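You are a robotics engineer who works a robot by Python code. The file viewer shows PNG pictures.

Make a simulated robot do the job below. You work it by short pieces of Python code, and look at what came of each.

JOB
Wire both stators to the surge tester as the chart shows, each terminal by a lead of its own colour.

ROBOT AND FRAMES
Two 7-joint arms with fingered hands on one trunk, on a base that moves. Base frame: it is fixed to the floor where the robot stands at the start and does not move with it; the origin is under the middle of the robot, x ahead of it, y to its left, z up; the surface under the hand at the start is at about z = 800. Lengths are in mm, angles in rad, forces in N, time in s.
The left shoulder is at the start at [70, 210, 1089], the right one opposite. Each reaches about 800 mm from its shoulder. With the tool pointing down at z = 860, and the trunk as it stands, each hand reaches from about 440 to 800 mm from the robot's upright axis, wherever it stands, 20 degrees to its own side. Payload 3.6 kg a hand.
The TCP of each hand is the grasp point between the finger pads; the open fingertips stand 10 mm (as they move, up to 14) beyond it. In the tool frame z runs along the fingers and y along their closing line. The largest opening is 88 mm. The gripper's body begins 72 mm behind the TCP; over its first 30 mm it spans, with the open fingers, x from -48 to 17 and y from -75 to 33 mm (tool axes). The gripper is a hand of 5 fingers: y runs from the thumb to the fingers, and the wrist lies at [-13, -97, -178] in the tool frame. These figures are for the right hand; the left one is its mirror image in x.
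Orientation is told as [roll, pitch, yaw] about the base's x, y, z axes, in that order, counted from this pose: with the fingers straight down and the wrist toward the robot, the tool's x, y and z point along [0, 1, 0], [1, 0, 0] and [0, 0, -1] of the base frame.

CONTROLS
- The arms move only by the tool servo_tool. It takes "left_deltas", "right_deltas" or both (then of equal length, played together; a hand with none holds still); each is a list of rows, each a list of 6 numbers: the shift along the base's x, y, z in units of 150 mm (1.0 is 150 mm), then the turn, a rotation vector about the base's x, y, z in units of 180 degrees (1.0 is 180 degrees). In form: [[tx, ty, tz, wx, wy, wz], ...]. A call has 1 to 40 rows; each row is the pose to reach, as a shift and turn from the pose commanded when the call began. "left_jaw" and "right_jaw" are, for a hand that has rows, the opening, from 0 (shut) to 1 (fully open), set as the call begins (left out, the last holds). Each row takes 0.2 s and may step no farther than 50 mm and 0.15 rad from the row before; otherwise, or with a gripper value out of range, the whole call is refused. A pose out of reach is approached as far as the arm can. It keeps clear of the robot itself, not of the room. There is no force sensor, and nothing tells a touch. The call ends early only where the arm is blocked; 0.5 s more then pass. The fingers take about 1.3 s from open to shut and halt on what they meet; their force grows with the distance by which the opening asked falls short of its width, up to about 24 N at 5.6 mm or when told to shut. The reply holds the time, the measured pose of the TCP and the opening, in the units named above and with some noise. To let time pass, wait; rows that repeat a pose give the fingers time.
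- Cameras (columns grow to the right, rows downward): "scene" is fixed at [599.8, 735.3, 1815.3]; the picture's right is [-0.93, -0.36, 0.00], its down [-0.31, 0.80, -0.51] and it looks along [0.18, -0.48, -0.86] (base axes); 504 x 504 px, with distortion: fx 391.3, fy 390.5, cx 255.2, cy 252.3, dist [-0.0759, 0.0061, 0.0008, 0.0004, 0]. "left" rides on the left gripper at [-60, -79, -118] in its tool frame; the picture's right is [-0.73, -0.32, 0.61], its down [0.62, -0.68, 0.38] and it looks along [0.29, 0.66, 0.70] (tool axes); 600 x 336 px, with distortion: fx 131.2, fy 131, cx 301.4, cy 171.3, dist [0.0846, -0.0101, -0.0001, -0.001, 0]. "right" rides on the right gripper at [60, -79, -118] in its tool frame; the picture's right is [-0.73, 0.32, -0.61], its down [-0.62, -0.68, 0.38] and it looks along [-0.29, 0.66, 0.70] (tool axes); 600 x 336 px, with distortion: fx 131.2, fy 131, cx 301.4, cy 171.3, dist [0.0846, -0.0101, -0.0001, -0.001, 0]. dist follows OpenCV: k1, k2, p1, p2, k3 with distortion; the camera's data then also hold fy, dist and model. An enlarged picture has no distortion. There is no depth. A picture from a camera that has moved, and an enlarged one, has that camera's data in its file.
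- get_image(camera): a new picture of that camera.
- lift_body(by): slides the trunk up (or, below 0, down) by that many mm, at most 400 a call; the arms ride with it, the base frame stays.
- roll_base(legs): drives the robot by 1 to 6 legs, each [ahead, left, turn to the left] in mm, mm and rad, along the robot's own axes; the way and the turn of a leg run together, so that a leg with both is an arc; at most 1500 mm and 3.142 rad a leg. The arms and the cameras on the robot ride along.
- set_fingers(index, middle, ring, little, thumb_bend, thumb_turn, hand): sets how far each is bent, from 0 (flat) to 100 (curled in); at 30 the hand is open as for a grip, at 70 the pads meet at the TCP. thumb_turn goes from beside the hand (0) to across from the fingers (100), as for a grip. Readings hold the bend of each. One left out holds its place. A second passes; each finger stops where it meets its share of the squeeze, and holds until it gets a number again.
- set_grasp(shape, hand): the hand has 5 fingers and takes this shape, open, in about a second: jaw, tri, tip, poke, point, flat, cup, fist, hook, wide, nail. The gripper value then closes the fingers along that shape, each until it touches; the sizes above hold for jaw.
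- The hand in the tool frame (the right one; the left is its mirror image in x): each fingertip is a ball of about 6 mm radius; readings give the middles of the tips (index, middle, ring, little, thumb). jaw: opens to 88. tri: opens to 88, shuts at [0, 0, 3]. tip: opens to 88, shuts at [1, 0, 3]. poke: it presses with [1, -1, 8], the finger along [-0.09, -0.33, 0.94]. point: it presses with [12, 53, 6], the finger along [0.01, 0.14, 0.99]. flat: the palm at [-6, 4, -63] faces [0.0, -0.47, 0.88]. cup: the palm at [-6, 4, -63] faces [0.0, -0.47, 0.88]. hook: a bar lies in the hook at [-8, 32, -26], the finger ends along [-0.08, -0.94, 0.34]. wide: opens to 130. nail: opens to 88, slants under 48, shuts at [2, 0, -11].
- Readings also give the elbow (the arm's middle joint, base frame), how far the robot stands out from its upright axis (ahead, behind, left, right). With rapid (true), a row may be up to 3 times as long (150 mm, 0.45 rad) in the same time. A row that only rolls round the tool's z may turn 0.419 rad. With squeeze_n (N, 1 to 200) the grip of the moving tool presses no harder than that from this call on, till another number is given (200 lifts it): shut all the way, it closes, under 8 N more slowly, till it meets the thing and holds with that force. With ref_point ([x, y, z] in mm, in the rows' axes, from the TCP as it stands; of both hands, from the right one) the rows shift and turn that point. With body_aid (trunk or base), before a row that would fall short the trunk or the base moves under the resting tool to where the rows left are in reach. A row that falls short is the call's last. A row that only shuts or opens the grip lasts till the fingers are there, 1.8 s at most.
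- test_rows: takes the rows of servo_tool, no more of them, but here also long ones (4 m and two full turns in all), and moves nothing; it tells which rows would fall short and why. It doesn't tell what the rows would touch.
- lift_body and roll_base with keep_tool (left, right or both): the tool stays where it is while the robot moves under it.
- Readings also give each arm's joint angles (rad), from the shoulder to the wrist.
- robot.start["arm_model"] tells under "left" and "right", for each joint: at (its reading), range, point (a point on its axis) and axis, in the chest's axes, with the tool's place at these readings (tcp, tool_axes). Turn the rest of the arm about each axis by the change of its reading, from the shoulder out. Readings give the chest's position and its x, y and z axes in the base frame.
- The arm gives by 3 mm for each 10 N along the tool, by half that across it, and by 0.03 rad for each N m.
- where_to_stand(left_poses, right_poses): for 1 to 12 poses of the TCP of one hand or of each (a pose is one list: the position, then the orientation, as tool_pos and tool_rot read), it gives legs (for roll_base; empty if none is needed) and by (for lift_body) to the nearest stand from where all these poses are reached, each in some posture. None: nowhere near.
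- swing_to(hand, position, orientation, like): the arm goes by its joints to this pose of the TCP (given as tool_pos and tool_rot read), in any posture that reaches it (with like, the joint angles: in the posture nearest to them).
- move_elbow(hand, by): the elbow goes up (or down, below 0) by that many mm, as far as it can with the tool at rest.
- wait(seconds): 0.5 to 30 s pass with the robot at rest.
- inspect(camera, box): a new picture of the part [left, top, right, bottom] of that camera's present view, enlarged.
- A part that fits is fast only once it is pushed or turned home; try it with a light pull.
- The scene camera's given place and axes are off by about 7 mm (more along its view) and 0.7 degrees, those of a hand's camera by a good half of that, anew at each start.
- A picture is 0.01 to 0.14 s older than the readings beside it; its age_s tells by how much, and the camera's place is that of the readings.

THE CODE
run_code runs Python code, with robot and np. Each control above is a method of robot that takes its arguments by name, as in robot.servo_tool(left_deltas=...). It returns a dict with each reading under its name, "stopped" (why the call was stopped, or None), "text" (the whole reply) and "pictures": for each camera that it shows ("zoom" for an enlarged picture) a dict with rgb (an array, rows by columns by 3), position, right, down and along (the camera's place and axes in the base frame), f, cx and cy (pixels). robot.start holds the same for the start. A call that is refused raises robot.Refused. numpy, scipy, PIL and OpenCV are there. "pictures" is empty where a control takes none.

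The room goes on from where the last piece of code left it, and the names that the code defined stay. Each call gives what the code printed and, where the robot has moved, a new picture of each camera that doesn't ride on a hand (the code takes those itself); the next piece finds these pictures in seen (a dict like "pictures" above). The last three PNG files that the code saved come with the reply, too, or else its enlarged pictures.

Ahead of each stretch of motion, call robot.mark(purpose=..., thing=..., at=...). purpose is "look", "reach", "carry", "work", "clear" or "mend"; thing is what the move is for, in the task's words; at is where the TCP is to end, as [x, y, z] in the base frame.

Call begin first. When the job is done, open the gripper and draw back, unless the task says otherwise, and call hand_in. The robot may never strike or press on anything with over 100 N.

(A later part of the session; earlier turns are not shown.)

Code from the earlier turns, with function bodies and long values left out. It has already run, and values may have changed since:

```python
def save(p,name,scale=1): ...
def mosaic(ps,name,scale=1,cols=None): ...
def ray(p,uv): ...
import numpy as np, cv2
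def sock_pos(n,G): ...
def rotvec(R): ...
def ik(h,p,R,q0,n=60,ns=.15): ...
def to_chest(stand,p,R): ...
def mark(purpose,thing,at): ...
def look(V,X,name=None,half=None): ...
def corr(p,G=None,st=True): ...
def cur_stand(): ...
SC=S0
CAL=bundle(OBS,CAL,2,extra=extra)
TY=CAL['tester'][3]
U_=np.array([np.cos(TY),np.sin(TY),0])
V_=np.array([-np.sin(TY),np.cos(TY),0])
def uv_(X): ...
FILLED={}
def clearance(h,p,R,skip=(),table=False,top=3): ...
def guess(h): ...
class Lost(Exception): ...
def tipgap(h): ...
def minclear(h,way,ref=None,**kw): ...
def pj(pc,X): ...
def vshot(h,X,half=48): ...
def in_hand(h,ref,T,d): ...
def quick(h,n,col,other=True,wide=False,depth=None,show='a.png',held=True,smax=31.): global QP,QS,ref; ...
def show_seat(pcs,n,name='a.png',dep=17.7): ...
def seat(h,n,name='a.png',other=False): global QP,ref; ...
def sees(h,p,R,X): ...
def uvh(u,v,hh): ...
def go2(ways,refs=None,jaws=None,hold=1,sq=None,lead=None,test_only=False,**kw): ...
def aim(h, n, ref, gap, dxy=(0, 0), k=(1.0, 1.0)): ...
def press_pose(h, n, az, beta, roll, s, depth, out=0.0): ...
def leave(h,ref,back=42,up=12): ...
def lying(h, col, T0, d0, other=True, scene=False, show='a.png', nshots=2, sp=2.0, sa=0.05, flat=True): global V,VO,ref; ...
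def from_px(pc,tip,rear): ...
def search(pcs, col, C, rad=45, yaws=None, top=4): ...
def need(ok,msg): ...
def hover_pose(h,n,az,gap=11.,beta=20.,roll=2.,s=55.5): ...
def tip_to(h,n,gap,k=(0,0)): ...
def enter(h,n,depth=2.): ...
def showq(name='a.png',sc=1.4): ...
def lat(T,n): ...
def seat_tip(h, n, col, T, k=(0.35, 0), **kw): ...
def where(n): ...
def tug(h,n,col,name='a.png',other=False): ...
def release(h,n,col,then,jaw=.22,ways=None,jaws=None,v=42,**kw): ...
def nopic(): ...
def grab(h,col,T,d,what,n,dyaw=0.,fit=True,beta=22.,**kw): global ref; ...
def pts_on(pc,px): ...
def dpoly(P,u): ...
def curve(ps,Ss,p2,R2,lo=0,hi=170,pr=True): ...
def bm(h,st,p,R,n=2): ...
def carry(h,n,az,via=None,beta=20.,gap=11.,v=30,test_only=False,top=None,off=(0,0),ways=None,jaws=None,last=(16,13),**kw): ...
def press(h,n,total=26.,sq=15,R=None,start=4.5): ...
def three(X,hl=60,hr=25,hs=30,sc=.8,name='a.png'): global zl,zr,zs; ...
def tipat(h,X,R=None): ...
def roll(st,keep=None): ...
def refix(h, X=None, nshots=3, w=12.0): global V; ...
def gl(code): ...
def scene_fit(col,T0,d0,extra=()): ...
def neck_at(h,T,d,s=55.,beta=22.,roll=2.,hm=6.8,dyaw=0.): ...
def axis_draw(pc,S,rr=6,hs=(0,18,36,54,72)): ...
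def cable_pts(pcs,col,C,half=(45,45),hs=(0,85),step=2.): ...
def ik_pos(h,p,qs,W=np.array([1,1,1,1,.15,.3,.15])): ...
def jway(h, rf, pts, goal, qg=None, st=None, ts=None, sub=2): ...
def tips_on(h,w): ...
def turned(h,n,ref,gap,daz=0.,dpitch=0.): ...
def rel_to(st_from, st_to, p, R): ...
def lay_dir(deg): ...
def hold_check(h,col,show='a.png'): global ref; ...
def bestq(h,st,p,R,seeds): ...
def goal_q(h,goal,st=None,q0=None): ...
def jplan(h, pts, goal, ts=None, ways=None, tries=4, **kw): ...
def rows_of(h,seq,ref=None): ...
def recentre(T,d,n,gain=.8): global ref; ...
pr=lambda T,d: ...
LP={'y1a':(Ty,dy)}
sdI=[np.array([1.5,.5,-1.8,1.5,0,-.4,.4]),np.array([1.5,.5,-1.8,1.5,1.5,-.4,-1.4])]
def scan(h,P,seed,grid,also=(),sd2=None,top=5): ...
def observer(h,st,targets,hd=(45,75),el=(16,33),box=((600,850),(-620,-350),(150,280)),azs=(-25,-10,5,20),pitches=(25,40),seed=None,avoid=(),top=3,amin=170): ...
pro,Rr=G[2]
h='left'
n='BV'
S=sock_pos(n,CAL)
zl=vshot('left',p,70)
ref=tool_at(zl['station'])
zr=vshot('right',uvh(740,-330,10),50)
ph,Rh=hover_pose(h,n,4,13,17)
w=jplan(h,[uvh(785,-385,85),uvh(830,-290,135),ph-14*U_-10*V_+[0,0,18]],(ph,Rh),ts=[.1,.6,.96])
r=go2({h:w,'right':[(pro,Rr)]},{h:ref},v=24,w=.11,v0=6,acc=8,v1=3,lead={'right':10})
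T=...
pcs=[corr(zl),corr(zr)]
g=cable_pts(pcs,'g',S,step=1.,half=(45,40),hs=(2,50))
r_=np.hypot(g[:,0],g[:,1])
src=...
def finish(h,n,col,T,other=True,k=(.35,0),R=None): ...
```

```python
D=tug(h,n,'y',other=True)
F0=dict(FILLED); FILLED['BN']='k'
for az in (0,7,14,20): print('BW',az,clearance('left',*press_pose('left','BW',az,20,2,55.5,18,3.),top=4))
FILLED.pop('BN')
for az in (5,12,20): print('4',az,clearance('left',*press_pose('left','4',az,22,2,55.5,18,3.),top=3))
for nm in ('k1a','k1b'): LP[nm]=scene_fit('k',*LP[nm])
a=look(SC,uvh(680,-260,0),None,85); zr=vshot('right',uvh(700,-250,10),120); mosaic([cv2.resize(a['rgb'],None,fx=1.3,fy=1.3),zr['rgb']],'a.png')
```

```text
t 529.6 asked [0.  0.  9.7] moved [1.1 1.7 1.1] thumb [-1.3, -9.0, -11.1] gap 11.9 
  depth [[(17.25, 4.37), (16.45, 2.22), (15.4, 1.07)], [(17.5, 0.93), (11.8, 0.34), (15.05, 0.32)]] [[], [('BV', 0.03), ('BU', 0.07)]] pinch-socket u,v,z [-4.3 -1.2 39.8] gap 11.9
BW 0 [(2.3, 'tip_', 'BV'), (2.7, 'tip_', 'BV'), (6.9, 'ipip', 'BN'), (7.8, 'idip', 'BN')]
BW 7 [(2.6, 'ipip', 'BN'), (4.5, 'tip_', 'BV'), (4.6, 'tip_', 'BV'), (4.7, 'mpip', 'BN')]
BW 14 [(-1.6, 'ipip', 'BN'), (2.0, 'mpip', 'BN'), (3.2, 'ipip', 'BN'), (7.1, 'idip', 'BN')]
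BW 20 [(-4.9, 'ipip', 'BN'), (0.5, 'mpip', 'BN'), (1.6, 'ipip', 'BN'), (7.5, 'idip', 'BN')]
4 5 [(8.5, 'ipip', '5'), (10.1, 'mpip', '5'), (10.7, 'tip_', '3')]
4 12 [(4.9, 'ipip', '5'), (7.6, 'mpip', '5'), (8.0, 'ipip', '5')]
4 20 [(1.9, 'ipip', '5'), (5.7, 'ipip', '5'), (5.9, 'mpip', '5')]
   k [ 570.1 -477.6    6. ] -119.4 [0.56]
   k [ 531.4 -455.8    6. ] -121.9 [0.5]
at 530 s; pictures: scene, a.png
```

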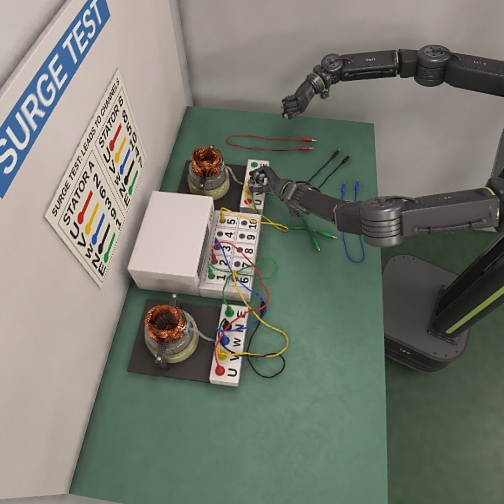

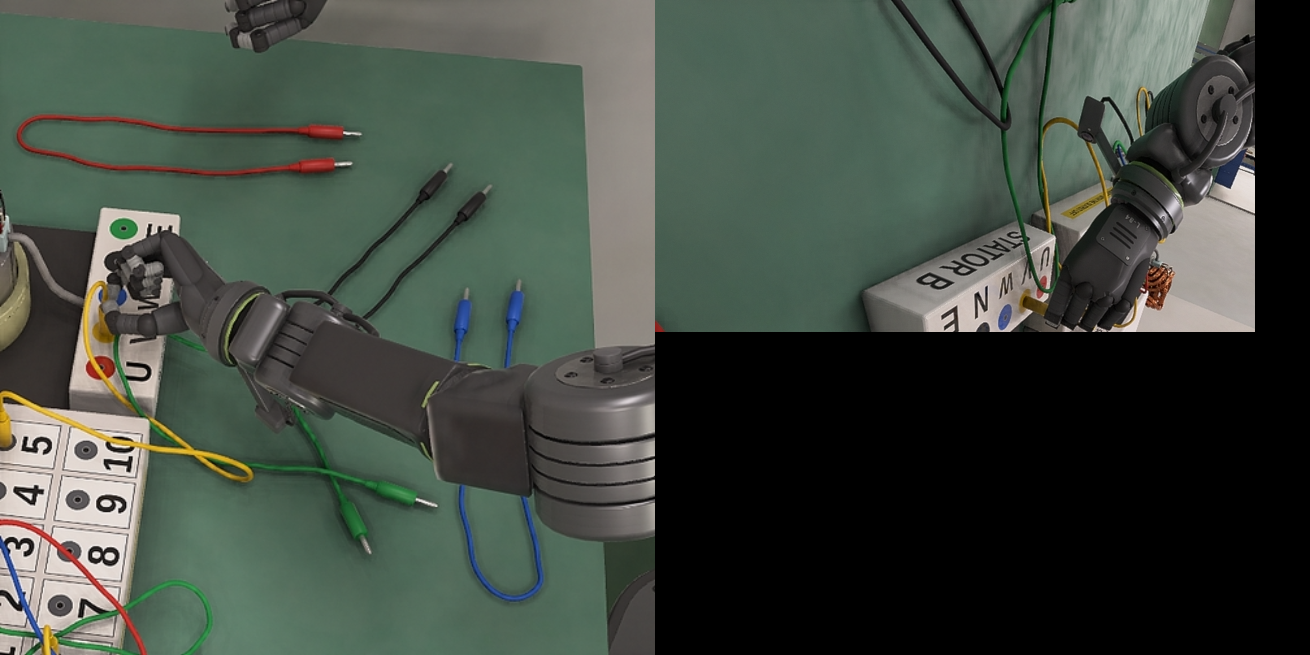

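```python
for nm in ('b1a','b1b'): LP[nm]=scene_fit('b',*LP[nm])
cs=cur_stand(); sd_=np.array([1.4,.2,-1.9,1.8,.6,-1.1,2.3])
for z_ in (1100,1179,1260,1330):
    st=cs[:3]+(z_,); o_=[]
    for nm in ('b1a','b1b'):
        for be,dy_ in ((12,-8),(26,-8)):
            q,e,m,_=ik('left',*to_chest(st,*neck_at('left',*LP[nm],s=54,beta=be,dyaw=dy_)),sd_,70); o_.append('%s b%d %.2f'%(nm,be,m if e<1 else -1))
    print(z_,o_,q.round(1),[round(bestq('left',st,*press_pose('left',n_,az,20,2,55.5,18,1.),sdI)[0],2) for n_,az in(('BW',10),('10',3),('4',7),('BN',10))])
nopic()
```

```text
b [ 556.3 -322.     6.1] -95.8 [0.9]
   b [ 514.2 -338.2    6. ] -87.2 [0.32]
1100 ['b1a b12 0.21', 'b1a b26 0.36', 'b1b b12 0.08', 'b1b b26 0.08'] [ 1.2  0.7 -1.8  2.3  0.2 -1.3  2.3] [np.float64(0.91), np.float64(1.09), np.float64(0.99), np.float64(0.89)]
1179 ['b1a b12 0.26', 'b1a b26 0.51', 'b1b b12 0.02', 'b1b b26 0.19'] [ 0.8  0.7 -1.6  2.1  0.  -1.2  2.1] [np.float64(0.92), np.float64(1.22), np.float64(0.75), np.float64(0.8)]
1260 ['b1a b12 0.38', 'b1a b26 0.66', 'b1b b12 0.11', 'b1b b26 0.37'] [ 0.6  0.6 -1.5  1.8 -0.2 -1.   2.1] [np.float64(0.64), np.float64(0.93), -1, np.float64(0.41)]
1330 ['b1a b12 0.54', 'b1a b26 0.82', 'b1b b12 0.28', 'b1b b26 0.54'] [ 0.5  0.5 -1.5  1.5 -0.3 -0.9  2.1] [-1, np.float64(0.37), -1, -1]
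at 530 s; pictures: a.png
```

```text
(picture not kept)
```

```python
Tb,db=LP['b1a']; pp,Rp=neck_at(h,Tb,db,s=54,beta=25,dyaw=-3)
p0,R0=ref; lv=leave(h,ref,45,22)
def jthen(h,start,pts,goal,seed,ts=None):
    qg,e_,m_,_=ik(h,*to_chest(cur_stand(),*goal),seed,80); print('  goal',qg.round(2),round(e_,1),round(m_,2)); return jway(h,start,pts,goal,qg=qg,ts=ts)
then=jthen(h,lv[-1],[uvh(720,-235,160),pp+[0,0,60]],(pp+[0,0,11],Rp),np.array([1.1,.5,-1.9,1.9,.3,-1.,2.1]),ts=[.3,.95])
print(minclear(h,lv+then,ref,skip=(n,))); go2({h:leave(h,ref)+then},{h:ref},test_only=True)
r=release(h,n,'y',then,jaw=.22); need(r is not None,'reach')
mark('reach','plug of the blue lead for stator B',pp)
T,d=lying(h,'b',Tb,db,other=False,scene=True); print(in_hand(h,ref,T,d)[2])
```

```text
goal [ 0.87  0.76 -1.54  2.01  0.15 -1.05  1.93] 0.0 0.37
((37.2, 'itip', 'blkB', 0), 42)
22 rows every row is in reach {'left': {'err': 0.0, 'margin': 0.36, 'end': 0.36, 'elbow_min': 1012, 'q': [0.79, 0.76, -1.44, 2.01, 0.15, -1.06, 1.85]}}
  t 530.5 asked [ 0.   0.  -1.5] moved [ 0.1  0.2 -1. ] thumb [-1.2, -16.4, -10.1] gap 32.3 
22 rows left t 536.0 off [ 0.9 -1.   0.7] q [ 1.09  0.73 -1.79  2.01  0.16 -1.05  2.11] gap 31.8 
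  plug [ 557.2 -322.6    6.6] yaw -96.7 slope 0.5 moved [ 1.  -0.4  0.5] q [0.8  0.01] fix ['10', '5', '9', 'BE', 'BN', 'BU', 'BV', 'BW'] [0.6 0.5 0.7]
{'beta': 24.2, 'skew': 2.3, 's': 51.8, 'out': 12.4, 'y': 2.6, 'gap': 31.8}
at 536 s; pictures: scene, a.png
```

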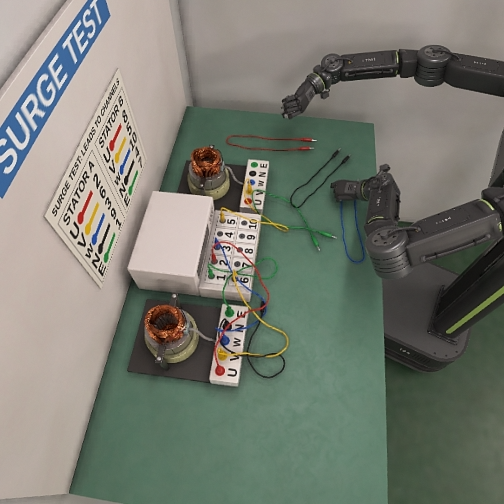

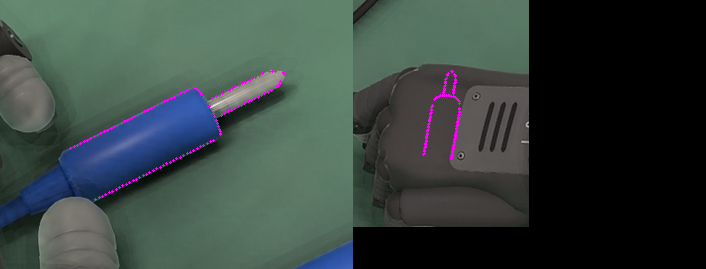

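```python
n='BW'; S=sock_pos(n,CAL)
grab(h,'b',T,d,'blue plug',n,fit=False,beta=25.,dyaw=-2)
zs=look(SC,uvh(790,-190,30),None,45); zr=vshot('right',S+[0,0,25],40); mosaic([zs['rgb'],axis_draw(corr(zr),S)],'a.png',1.2)
```

```text
4 rows left t 537.0 off [-1.6 -0.4  1.5] q [ 1.07  0.73 -1.78  1.98  0.13 -1.02  2.12] gap 31.8 
  t 538.4 asked [0. 0. 0.] moved [ 2.6 -0.8 -0.9] thumb [-2.6, -10.9, -12.0] gap 16.9 
  t 539.5 asked [ 0  0 23] moved [-2.7  1.6 23. ] thumb [-1.5, -11.0, -11.9] gap 15.7 
  lifted {'beta': 20.4, 'skew': 0.4, 's': 53.8, 'out': -1.1, 'y': -2.9, 'gap': 15.7} [0.85]
at 539 s; pictures: scene, a.png
```

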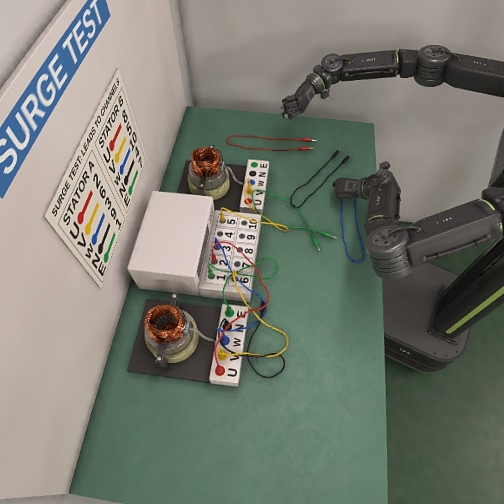

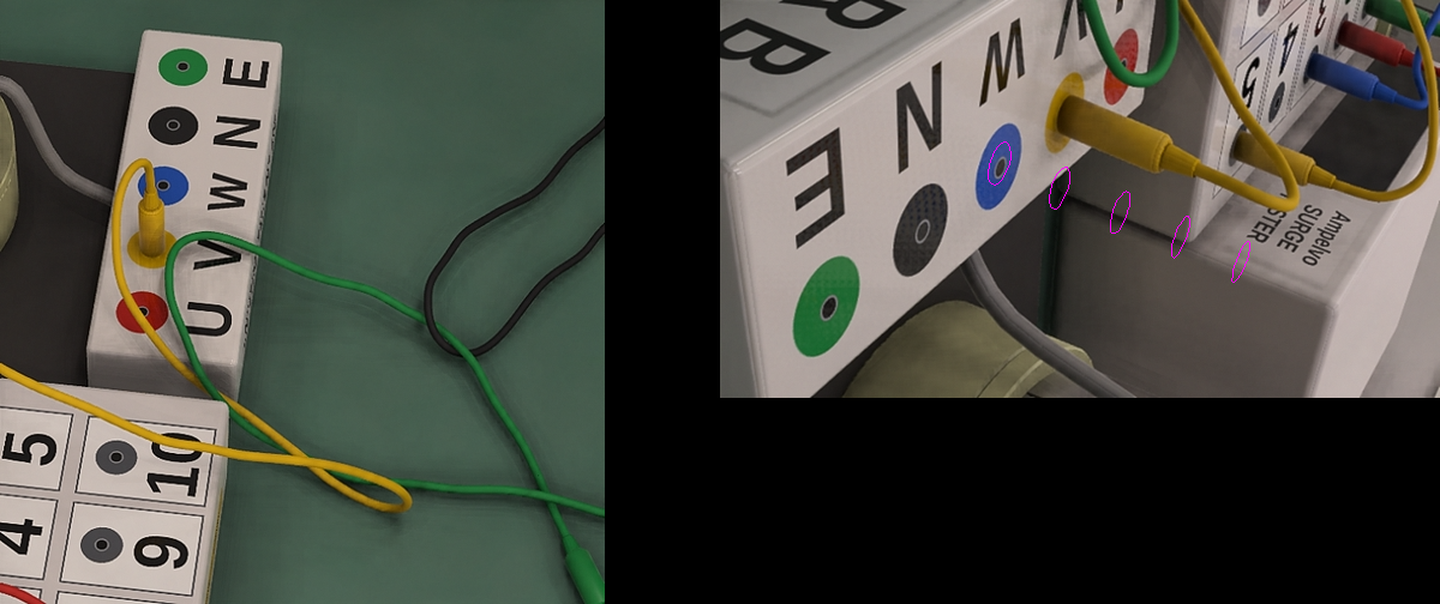

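```python
ph,Rh=hover_pose(h,n,11,13,19); ph=ph-3*V_
print(clearance(h,*press_pose(h,n,11,19,2,55.5,18,3.),table=True))
w=jplan(h,[uvh(580,-290,150),uvh(720,-275,215),ph-16*U_-8*V_+[0,0,28]],(ph,Rh),ts=[.15,.6,.97]); print(tips_on(h,w))
r=go2({h:w},{h:ref},v=28,w=.11,v0=7,acc=8,v1=3); need(r is not None,'reach')
print(tipgap(h))
try:
    hold_check(h,'b',None); T,d,q=quick(h,n,'b',wide=1,smax=44)
except Lost as e: print(e)
three(S+[0,0,25],65,30,65)
```

```text
[(6.0, 'tip_', 'BV'), (6.1, 'tip_', 'BV'), (16.8, 'ttip', 'BV')]
  plan 23 rows, goal [ 1.28  0.54 -1.77  1.14 -0.33 -0.52  0.65] margin 0.29 0.77 clear (21.8, 'tip_', 'BV', 41)
[[552.0, -328.0, 102.0], [553.0, -334.0, 165.0], [616.0, -324.0, 178.0], [689.0, -310.0, 189.0], [766.0, -286.0, 136.0], [847.0, -256.0, 89.0], [855.0, -250.0, 75.0], [864.0, -243.0, 60.0]]
26 rows left t 545.1 off [ 1.2 -1.  -2.1] q [ 1.48  0.48 -2.14  1.15 -0.34 -0.58  0.97] gap 14.1 
14.1
  hold {'beta': 11.0, 'skew': -3.7, 's': 54.9, 'out': 2.0, 'y': -2.8, 'gap': 14.1} [0.8]
  t 545.1 beta 10.4 skew -4.1 s 54.6 out 6.6 y 0.0 gap 14.1 | tip-socket u,v,z [-1.25 -0.39 13.75] top leans [ 9.3 -0.9] q [0.72 0.76] sd [0.28 0.07 0.1 ] [[('BW', 0.04)], [('BW', 0.02), ('BN', 0.03)]] 1.6+0.9s
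at 545 s; pictures: scene, a.png
```

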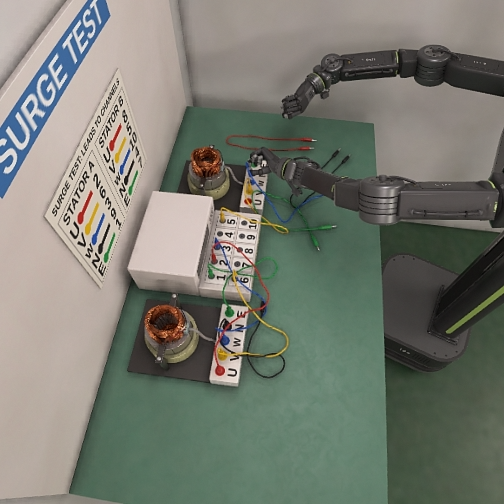

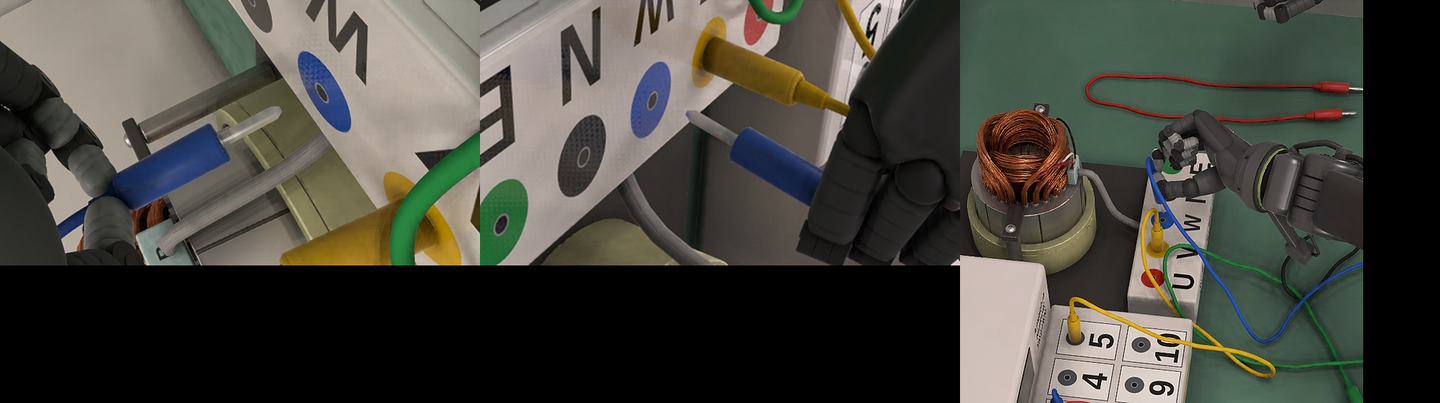

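```python
D=finish(h,n,'b',T,k=(0,0))
```

```text
4 rows left t 546.0 off [ 1.  -0.3  1.3] q [ 1.44  0.46 -2.13  1.11 -0.38 -0.57  0.99] gap 14.1 
  t 546.0 beta 10.5 skew -4.4 s 54.7 out 5.1 y -0.9 gap 14.1 | tip-socket u,v,z [-0.07  0.29  3.39] top leans [ 9.3 -1.1] q [0.82 0.78] sd [0.28 0.06 0.08] [[('BW', 0.01)], [('BW', 0.02), ('BN', 0.06)]] 1.9+0.9s
4 rows left t 546.8 off [-0.8 -3.5  0.4] q [ 1.43  0.45 -2.12  1.09 -0.39 -0.56  1.  ] gap 14.1 
  t 546.8 beta 10.8 skew -5.8 s 54.5 out 5.8 y -0.5 gap 14.1 | tip-socket u,v,z [-0.37  0.05 -2.28] top leans [ 9.2 -2.6] q [0.83 0.71] sd [0.31 0.07 0.1 ] [[('BW', 0.01)], [('BW', 0.02), ('BN', 0.06)]] 1.9+0.8s
9 rows left t 548.7 off [-0.1 -1.3  9. ] q [ 1.38  0.46 -2.09  1.09 -0.44 -0.59  1.02] gap 13.3 
  short 8.9 thumb [-0.4, -8.9, -11.0]
  depth [[(17.2, 4.76), (16.55, 1.51), (15.3, 0.8)], [(17.7, 1.1), (13.45, 0.34), (16.9, 0.33)]] [[], [('BW', 0.04), ('BN', 0.07)]] pinch-socket u,v,z [-5.9  0.2 39.3] gap 13.3
at 549 s; pictures: scene, a.png
```

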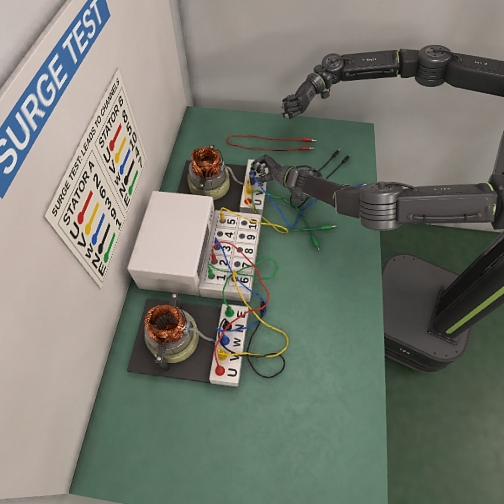

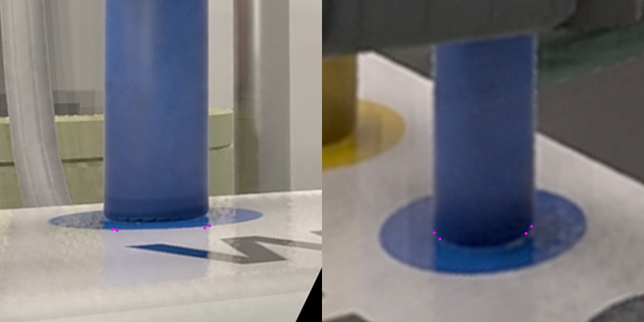

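```python
D=tug(h,n,'b',other=True)
X=uvh(540,-280,6); print(sees('right',*guess('right'),X))
zs=look(SC,uvh(620,-260,0),None,70); save(zs,'a.png',1.3)
```

```text
t 549.9 asked [ 0.   0.  11.9] moved [-0.   1.8  1.6] thumb [-2.4, -8.3, -11.8] gap 12.7 
  depth [[(16.4, 4.72), (15.45, 1.65), (15.75, 1.42)], [(17.45, 1.19), (18.25, 0.86), (13.7, 0.39)]] [[], [('BW', 0.03), ('BN', 0.06)]] pinch-socket u,v,z [-4.9  0.6 41.6] gap 12.7
out
at 550 s; pictures: scene, a.png
```

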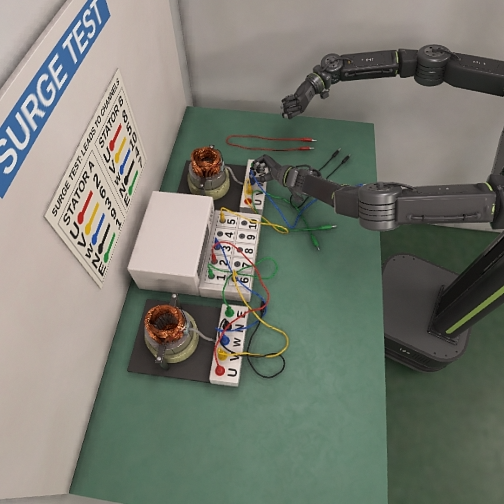

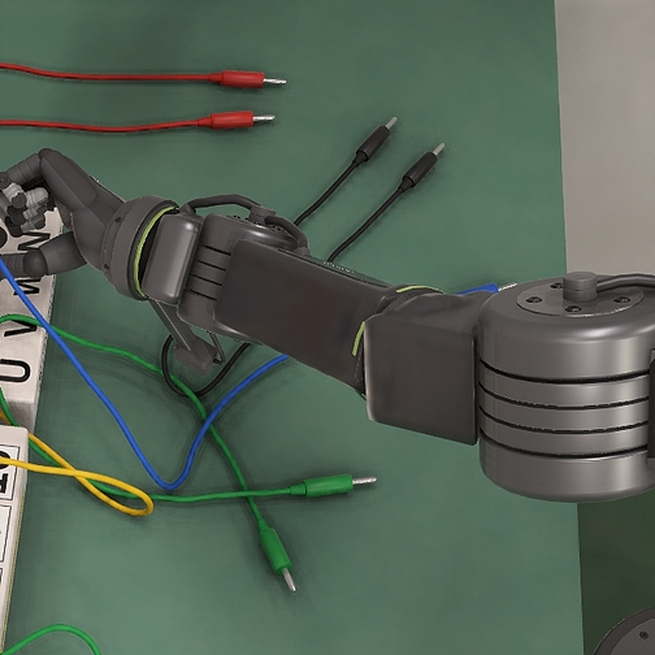

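```python
T0,d0=from_px(corr(zs),np.array([516,286])/1.3,np.array([460,295])/1.3); print(uv_(T0),np.degrees(np.arctan2(d0[1],d0[0])-TY))
pp,Rp=neck_at(h,T0,d0,s=54,beta=20)
lv=leave(h,ref,45,22)
then=jthen(h,lv[-1],[uvh(720,-270,170)],(pp+[0,0,70],Rp),np.array([1.5,.9,-1.9,1.8,1.9,-.6,-.2]),ts=[.4])
go2({h:leave(h,ref)+then},{h:ref},test_only=True); print(ik(h,*to_chest(cur_stand(),pp,Rp),np.array([1.5,.9,-1.9,1.8,1.9,-.6,-.2]),80)[:3])
r=release(h,n,'b',then,jaw=.2); need(r is not None,'reach')
mark('reach','other plug of the blue lead for stator B',pp)
c=search([corr(vshot(h,T0-30*d0,75))],'b',T0-30*d0,35,None,1); T,d=lying(h,'b',*c[0],other=False)
```

```text
[ 482.6 -315.8    6. ] -161.2982740393505
  goal [ 1.24  0.75 -1.66  1.82  1.46 -0.6   0.22] 0.0 0.69
18 rows every row is in reach {'left': {'err': 0.0, 'margin': 0.5, 'end': 0.66, 'elbow_min': 1117, 'q': [1.43, 0.72, -1.91, 1.82, 1.56, -0.44, 0.24]}}
(array([ 1.08347432,  0.68577037, -1.65569867,  1.67110081,  1.4469766 , -0.51195125,  0.08988994]), np.float64(3.866670179120106e-05), np.float64(0.8421691896015422))
  t 551.0 asked [ 0.   0.  -1.5] moved [-0.4 -0.2 -0.7] thumb [-1.5, -16.1, -11.2] gap 31.5 
18 rows left t 554.9 off [-2.2 -3.8 -0.6] q [ 1.9   0.39 -2.56  1.84  1.12  0.08  1.06] gap 30.5 
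  cand 0.94 [ 482. -320.] -152
  NO FIX for L467
  NO FIX for L467
  plug [ 482.9 -317.1    6.8] yaw -152.8 slope 0.4 moved [0.5 3.  0.8] q [0.79] fix [] [0. 0. 0.]
at 555 s; pictures: scene, a.png
```

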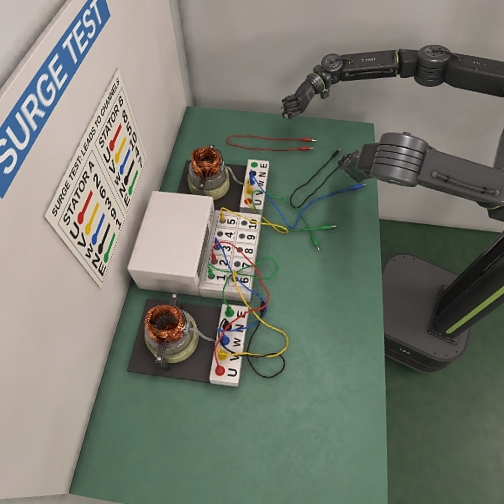

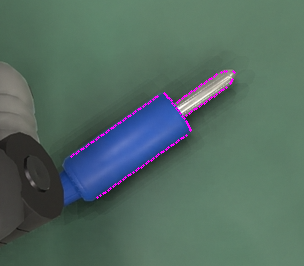

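```python
n='10'; S=sock_pos(n,CAL)
pp,Rp=neck_at(h,T,d,s=54,beta=20)
r=go2({h:[(pp+[0,0,11],Rp)]},{h:ref},jaws={h:.22},v=20,v0=8,v1=4); need(r is not None,'reach')
T,d=lying(h,'b',T,d,other=False); print(in_hand(h,ref,T,d)[2],np.degrees(rotvec(neck_at(h,T,d,beta=20)[1]@ref[1].T)).round(1))
grab(h,'b',T,d,'blue plug',n,fit=False,beta=20.)
zs=look(SC,S+[0,0,20],None,36); zr=vshot('right',S+[0,0,25],26); mosaic([axis_draw(corr(zs),S),axis_draw(corr(zr),S)],'a.png',1.2)
```

```text
5 rows left t 556.1 off [ 1.1  0.3 -1.6] q [ 1.48  0.63 -2.18  1.8   0.86 -0.22  1.05] gap 30.5 
  NO FIX for L468
  NO FIX for L468
  plug [ 483.5 -318.3    7.2] yaw -153.6 slope 0.8 moved [ 0.9 -1.   0.4] q [0.79] fix [] [0. 0. 0.]
{'beta': 19.5, 'skew': -0.9, 's': 55.2, 'out': 12.0, 'y': 1.1, 'gap': 30.5} [ 0.1 -0.4 -0.9]
4 rows left t 557.0 off [ 0.3 -0.   2. ] q [ 1.47  0.61 -2.19  1.76  0.86 -0.2   1.04] gap 30.2 
  t 558.0 asked [0. 0. 0.] moved [1.4 0.  0.3] thumb [-3.0, -12.0, -12.7] gap 16.5 
  t 559.3 asked [ 0  0 23] moved [-0.1  0.3 20.9] thumb [-1.4, -11.1, -11.6] gap 15.6 
  lifted {'beta': 15.9, 'skew': 0.6, 's': 54.6, 'out': -0.7, 'y': -3.2, 'gap': 15.6} [0.83]
at 559 s; pictures: scene, a.png
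```

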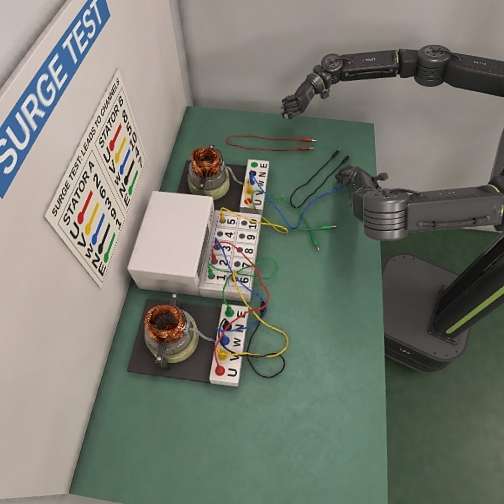

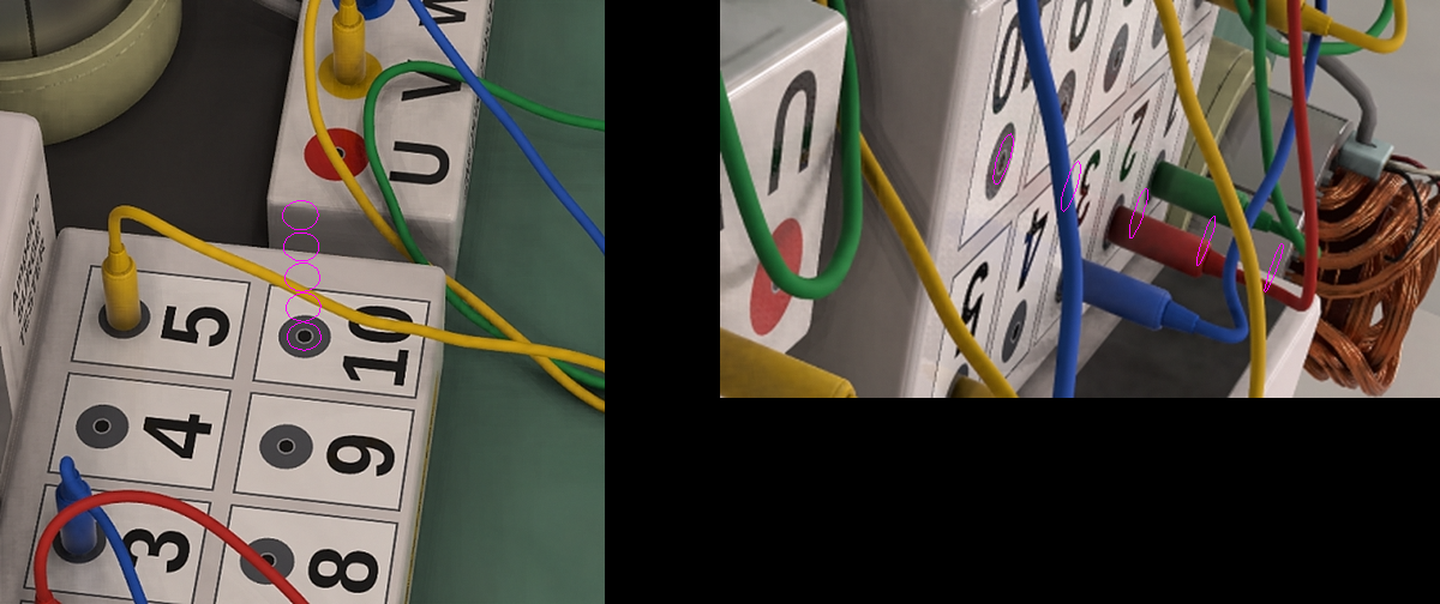

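```python
print(curve(corr(zs),np.array([[180,238],[250,270],[310,298],[380,325],[450,340],[520,348]])/1.2,corr(zr),(np.array([[1256,397],[1258,310],[1245,230],[1215,160],[1185,80],[1165,0]])-[720,0])/1.2,lo=20).round(0)[:0])
for az in (-5,3,10): print(az,clearance(h,*press_pose(h,n,az,20,2,55.5,18,3.),table=True))
nopic()
```

```text
[902. -53. 136.] 0.2 | [878. -49. 126.] 0.2 | [858. -50. 114.] 0.1 | [834. -54.  96.] 0.8 | [810. -56.  88.] 35.8 | [786. -57.  86.] 135.1 | 
[]
-5 [(31.3, 'itip', 'panel'), (32.0, 'ttip', 'panel'), (32.9, 'tip_', 'panel')]
3 [(31.3, 'itip', 'panel'), (32.0, 'ttip', 'panel'), (32.9, 'tip_', 'panel')]
10 [(31.3, 'itip', 'panel'), (32.0, 'ttip', 'panel'), (32.9, 'tip_', 'panel')]
at 559 s; pictures: a.png
```

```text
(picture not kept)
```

```python
ph,Rh=hover_pose(h,n,3,13,19); ph=ph-4*V_+3*U_
w=jplan(h,[uvh(560,-250,130),uvh(680,-120,210),ph-25*U_-6*V_+[0,0,25]],(ph,Rh),ts=[.25,.75,.98]); print(tips_on(h,w))
r=go2({h:w},{h:ref},v=28,w=.11,v0=7,acc=8,v1=3); need(r is not None,'reach')
print(tipgap(h))
try:
    hold_check(h,'b',None); T,d,q=quick(h,n,'b',wide=1,smax=44)
except Lost as e: print(e)
three(S+[0,0,25],65,26,75)
```

```text
plan 22 rows, goal [ 1.21  0.99 -1.65  1.31 -1.26 -0.19  1.42] margin 0.34 1.2 clear (57.3, 'itip', '5', 44)
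[[494.0, -290.0, 84.0], [506.0, -265.0, 131.0], [571.0, -203.0, 150.0], [646.0, -136.0, 169.0], [741.0, -111.0, 133.0], [836.0, -83.0, 100.0], [849.0, -79.0, 88.0], [862.0, -74.0, 75.0]]
25 rows left t 565.2 off [ 0.1 -0.8 -1. ] q [ 0.94  0.97 -1.21  1.32 -0.68 -0.06  0.63] gap 13.9 
13.9
  hold {'beta': 3.6, 'skew': -8.2, 's': 54.3, 'out': 2.6, 'y': -3.0, 'gap': 13.9} [0.65]
  t 565.2 beta 4.6 skew -7.6 s 55.1 out 5.0 y -1.6 gap 13.9 | tip-socket u,v,z [-4.88  4.23 12.88] top leans [14.5 -4.6] q [0.63 0.55] sd [0.35 0.13 0.14] [[('10', 0.04)], [('10', 0.06), ('4', 0.21)]] 1.7+0.7s
at 565 s; pictures: scene, a.png
```

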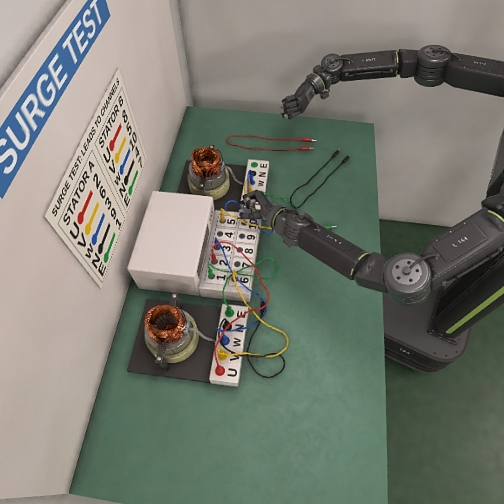

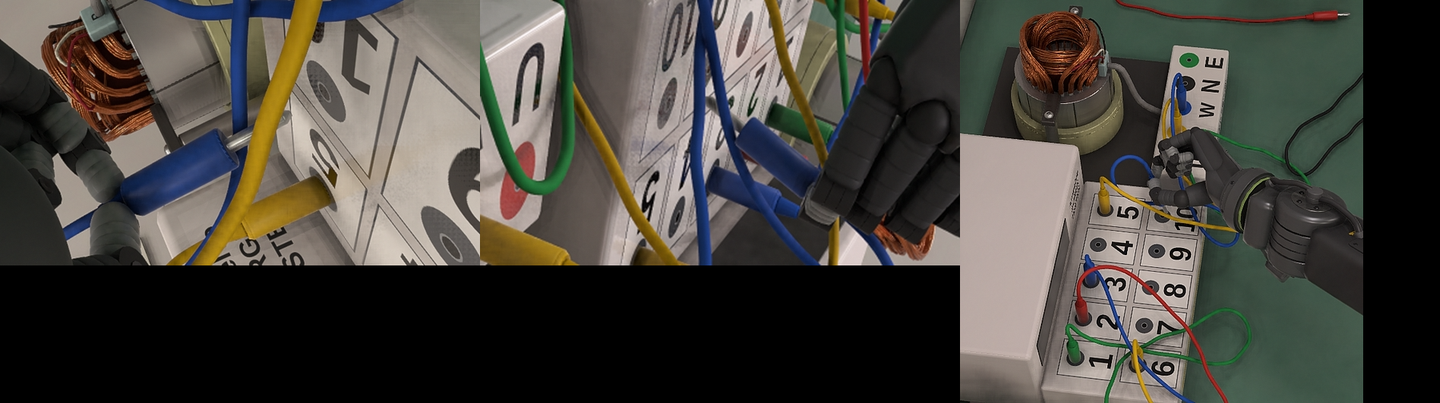

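```python
pl,pr_=corr(zl),corr(zr); zs=look(SC,S+[0,0,20],None,26); ps=corr(zs)
o=np.array([480,0])
Ls=np.array([[238,0],[240,60],[240,120],[236,180],[215,235],[195,262]])/.8
for Rs in (np.array([[712,0],[716,70],[728,130],[750,190],[785,240],[810,265]]),np.array([[705,0],[700,80],[698,160],[703,230],[703,265]])):
    Rs=(Rs-o)/.8
    for u in Ls:
        o_,dv=ray(pl,u); X=[o_+t*dv for t in np.arange(80,300,.5)]; e=[dpoly(Rs,pj(pr_,x)) for x in X]; i=np.argmin(e); print((uv_(X[i])-uv_(S)).round(0),round(e[i],1),end=' | ')
    print()
mosaic([axis_draw(ps,S,hs=(0,18))],'a.png',1.2)
```

```text
[-35. -12.  15.] 0.0 | [-19.  -8.  19.] 0.3 | [-2. -2. 24.] 0.0 | [14.  6. 32.] 0.5 | [31. 12. 44.] 0.1 | [40. 14. 54.] 0.4 | 
[-30. -17.  14.] 0.4 | [ -9. -15.  17.] 0.4 | [ 16. -13.  21.] 0.2 | [47. -9. 28.] 0.2 | [56.  3. 44.] 53.9 | [57.  8. 55.] 90.1 |
at 565 s; pictures: a.png
```

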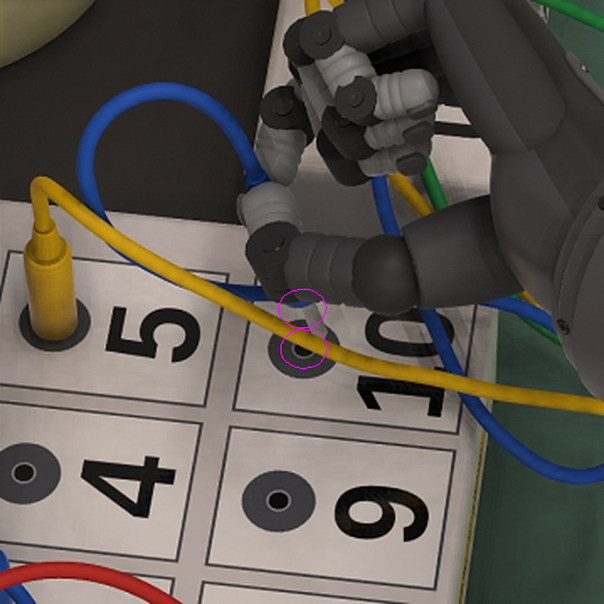

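```python
a=aim(h,n,ref,2.2,k=(0,.5)); off=4*U_+18*V_
go2({h:[(a[0]+off+[0,0,11],a[1]),(a[0]+off,a[1])]},{h:ref},v=7,w=.08,v0=4,v1=2,blend=3)
T,d,q=quick(h,n,'b',wide=1,smax=44); three(S+[0,0,16]+8*V_,45,16,20)
```

```text
6 rows left t 566.9 off [-0.3 -0.2 -0.8] q [ 0.76  0.91 -0.91  1.23 -0.72  0.08  0.55] gap 12.3 
  t 566.9 beta 5.6 skew -8.2 s 55.1 out 5.0 y -1.6 gap 12.3 | tip-socket u,v,z [ 4.66 19.4   1.2 ] top leans [13.6 -3.1] q [0.38 0.58] sd [0.3  0.11 0.14] [[('10', 0.01)], [('10', 0.07), ('4', 0.2)]] 1.9+0.8s
at 567 s; pictures: scene, a.png
```

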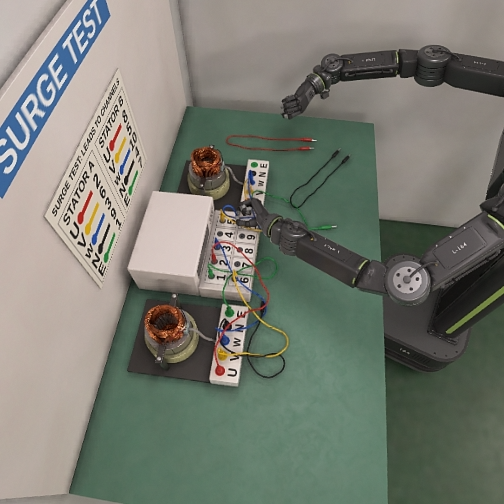

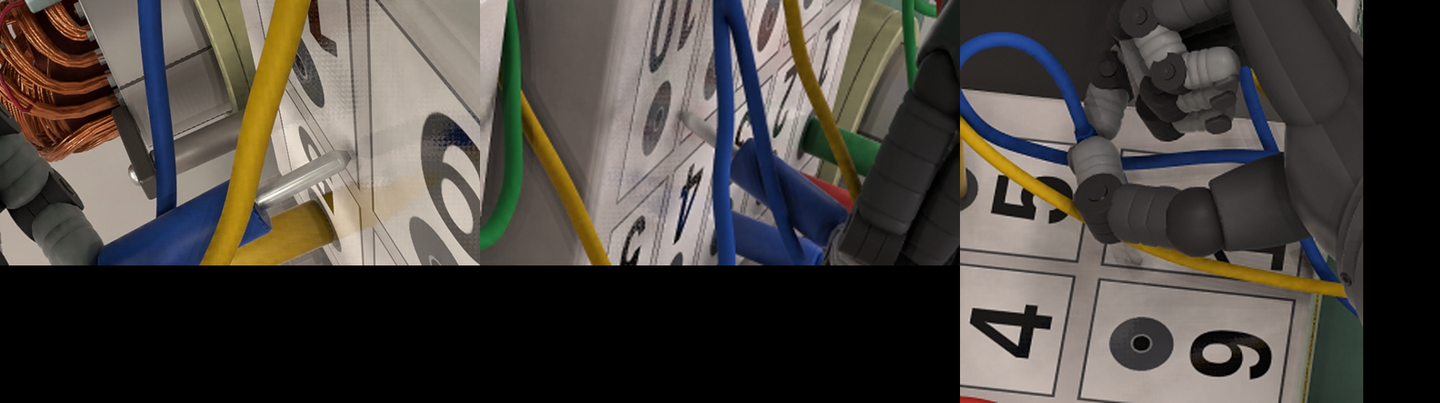

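```python
a=aim(h,n,ref,2.4,k=(0,0)); go2({h:[a]},{h:ref},v=6,w=.08,v0=4,v1=2)
T,d,q=quick(h,n,'b',wide=1,smax=44); need(q[0]>.3 and q[1]>.3,'fit')
if lat(T,n)>2.5: tip_to(h,n,2.); T,d,q=quick(h,n,'b',wide=1,smax=44); need(q[0]>.3 and lat(T,n)<3,'fit')
mark('work','blue plug into '+where(n),ref[0]-[0,0,22])
enter(h,n,2.6); T,d,q=quick(h,n,'b',wide=1,smax=44); three(S+[0,0,16],45,16,20)
```

```text
5 rows left t 568.1 off [ 0.9 -0.8  1.3] q [ 0.82  0.91 -1.02  1.26 -0.71  0.01  0.58] gap 12.3 
  t 568.1 beta 6.2 skew -7.2 s 54.5 out 3.8 y -2.3 gap 12.3 | tip-socket u,v,z [ 0.45 -0.79  3.6 ] top leans [12.9 -2.2] q [0.46 0.4 ] sd [0.32 0.11 0.16] [[('10', 0.01)], [('10', 0.07), ('4', 0.21)]] 3.0+0.6s
4 rows left t 569.2 off [ 1.  -2.  -0.3] q [ 0.78  0.89 -0.97  1.25 -0.72  0.03  0.56] gap 14.4 
  t 569.2 beta 5.1 skew -7.9 s 54.6 out 4.8 y -1.7 gap 14.4 | tip-socket u,v,z [-0.33 -0.   -2.71] top leans [14.  -2.8] q [0.51 0.48] sd [0.32 0.11 0.25] [[('10', 0.01)], [('10', 0.08), ('4', 0.21)]] 2.3+0.7s
at 569 s; pictures: scene, a.png
```

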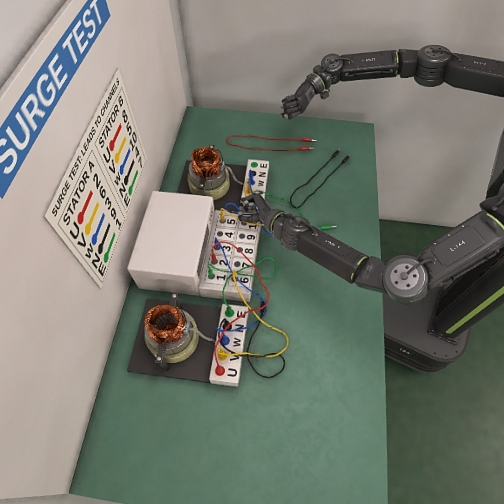

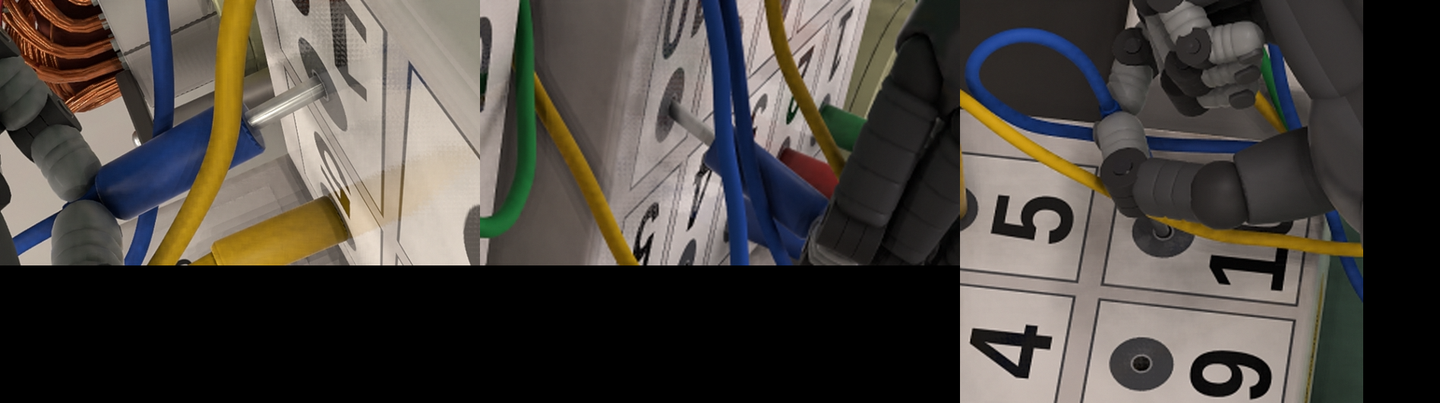

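```python
recentre(T,d,n); press(h,n,26,sq=13,start=4.5); D=seat(h,n,other=True); mosaic(show_seat(QP,n,None),'a.png',.7)
```

```text
10 rows left t 571.5 off [-1.5 -3.5  9.3] q [ 0.68  0.87 -0.87  1.27 -0.75  0.03  0.52] gap 14.4 
  short 9.7 thumb [-1.3, -9.9, -11.0]
  depth [[(17.25, 3.86), (17.9, 2.02), (16.35, 0.78)], [(17.75, 1.35), (14.7, 0.33), (14.85, 0.32)]] [[], [('10', 0.12), ('4', 0.18)]] pinch-socket u,v,z [-4.1 -1.7 38.3] gap 14.4
at 571 s; pictures: scene, a.png
```

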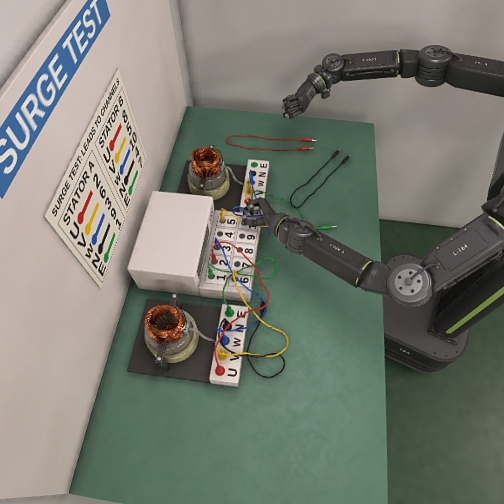

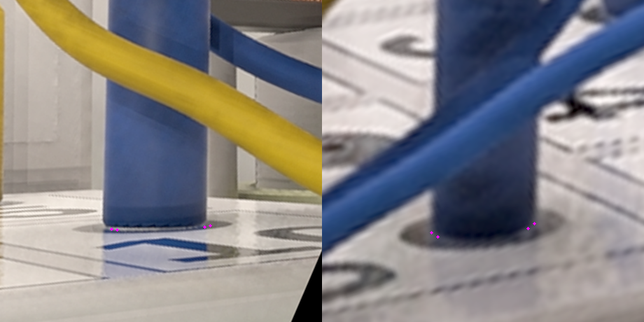

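```python
D=tug(h,n,'b',other=True); need(max(x[0] for x in D[:2])>16,'depth')
Tk,dk=scene_fit('k',*LP['k1a']); pp,Rp=neck_at(h,Tk,dk,s=54,beta=21)
lv=leave(h,ref,42,30)
then=jthen(h,lv[-1],[uvh(760,-150,200),pp+[0,0,70]],(pp+[0,0,11],Rp),np.array([1.2,.4,-1.8,1.6,.5,-.8,1.7]),ts=[.25,.95])
print(minclear(h,lv+then,ref,skip=(n,)))
r=release(h,n,'b',then,jaw=.22); need(r is not None,'reach')
mark('reach','plug of the black lead for stator B',pp)
T,d=lying(h,'k',Tk,dk,other=False); print(in_hand(h,ref,T,d)[2])
```

```text
t 572.5 asked [ 0.   0.  12.7] moved [2.6 1.2 2.5] thumb [-3.1, -9.8, -10.9] gap 12.6 
  depth [[(16.75, 4.18), (17.65, 2.5), (17.25, 1.24)], [(17.3, 1.14), (17.5, 1.14), (14.6, 0.34)]] [[], [('10', 0.12), ('4', 0.28)]] pinch-socket u,v,z [-3.5 -2.5 41.4] gap 12.6
   k [ 572.2 -472.6    6.1] -120.0 [0.82]
  goal [ 1.08  0.29 -1.58  1.39  0.56 -0.75  1.4 ] 0.0 0.66
((40.8, 'ttip', 'panel', 0), 48)
  t 573.8 asked [ 0.   0.  -1.5] moved [-1.3 -1.8  0.3] thumb [-2.3, -16.3, -10.5] gap 32.3 
22 rows left t 578.9 off [-5.1 -2.2  3.2] q [ 0.9   0.26 -1.3   1.42  0.49 -0.89  1.2 ] gap 32.3 
  NO FIX for L490
  NO FIX for L490
  plug [ 573.3 -467.7    7.3] yaw -120.2 slope 0.8 moved [-0.2  5.   1.2] q [0.69] fix [] [0. 0. 0.]
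{'beta': 19.8, 'skew': -0.3, 's': 46.4, 'out': 14.6, 'y': 2.0, 'gap': 32.3}
at 579 s; pictures: scene, a.png
```

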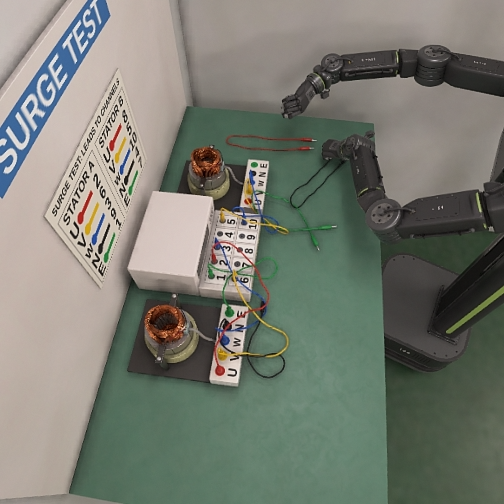

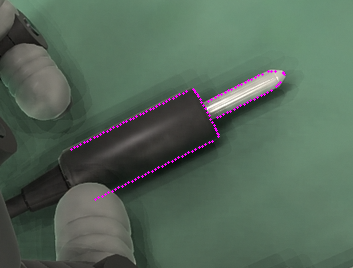

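```python
n='BN'; S=sock_pos(n,CAL)
grab(h,'k',T,d,'black plug',n,fit=False,beta=21.)
zs=look(SC,uvh(800,-200,30),None,50); zr=vshot('right',S+[0,0,25],40); mosaic([zs['rgb'],axis_draw(corr(zr),S)],'b.png',1.2)
```

```text
5 rows left t 580.1 off [ 2.6 -0.4  1.5] q [ 0.9   0.28 -1.32  1.38  0.49 -0.83  1.19] gap 32.0 
  t 581.7 asked [0. 0. 0.] moved [-0.   0.3 -0.1] thumb [-2.0, -11.0, -12.2] gap 15.9 
  t 582.8 asked [ 0  0 23] moved [ 0.7 -0.8 19.6] thumb [-2.1, -10.1, -11.9] gap 13.9 
  lifted {'beta': 18.0, 'skew': -4.2, 's': 55.8, 'out': 0.3, 'y': -3.1, 'gap': 13.9} [0.81]
at 583 s; pictures: scene, a.png, b.png
```

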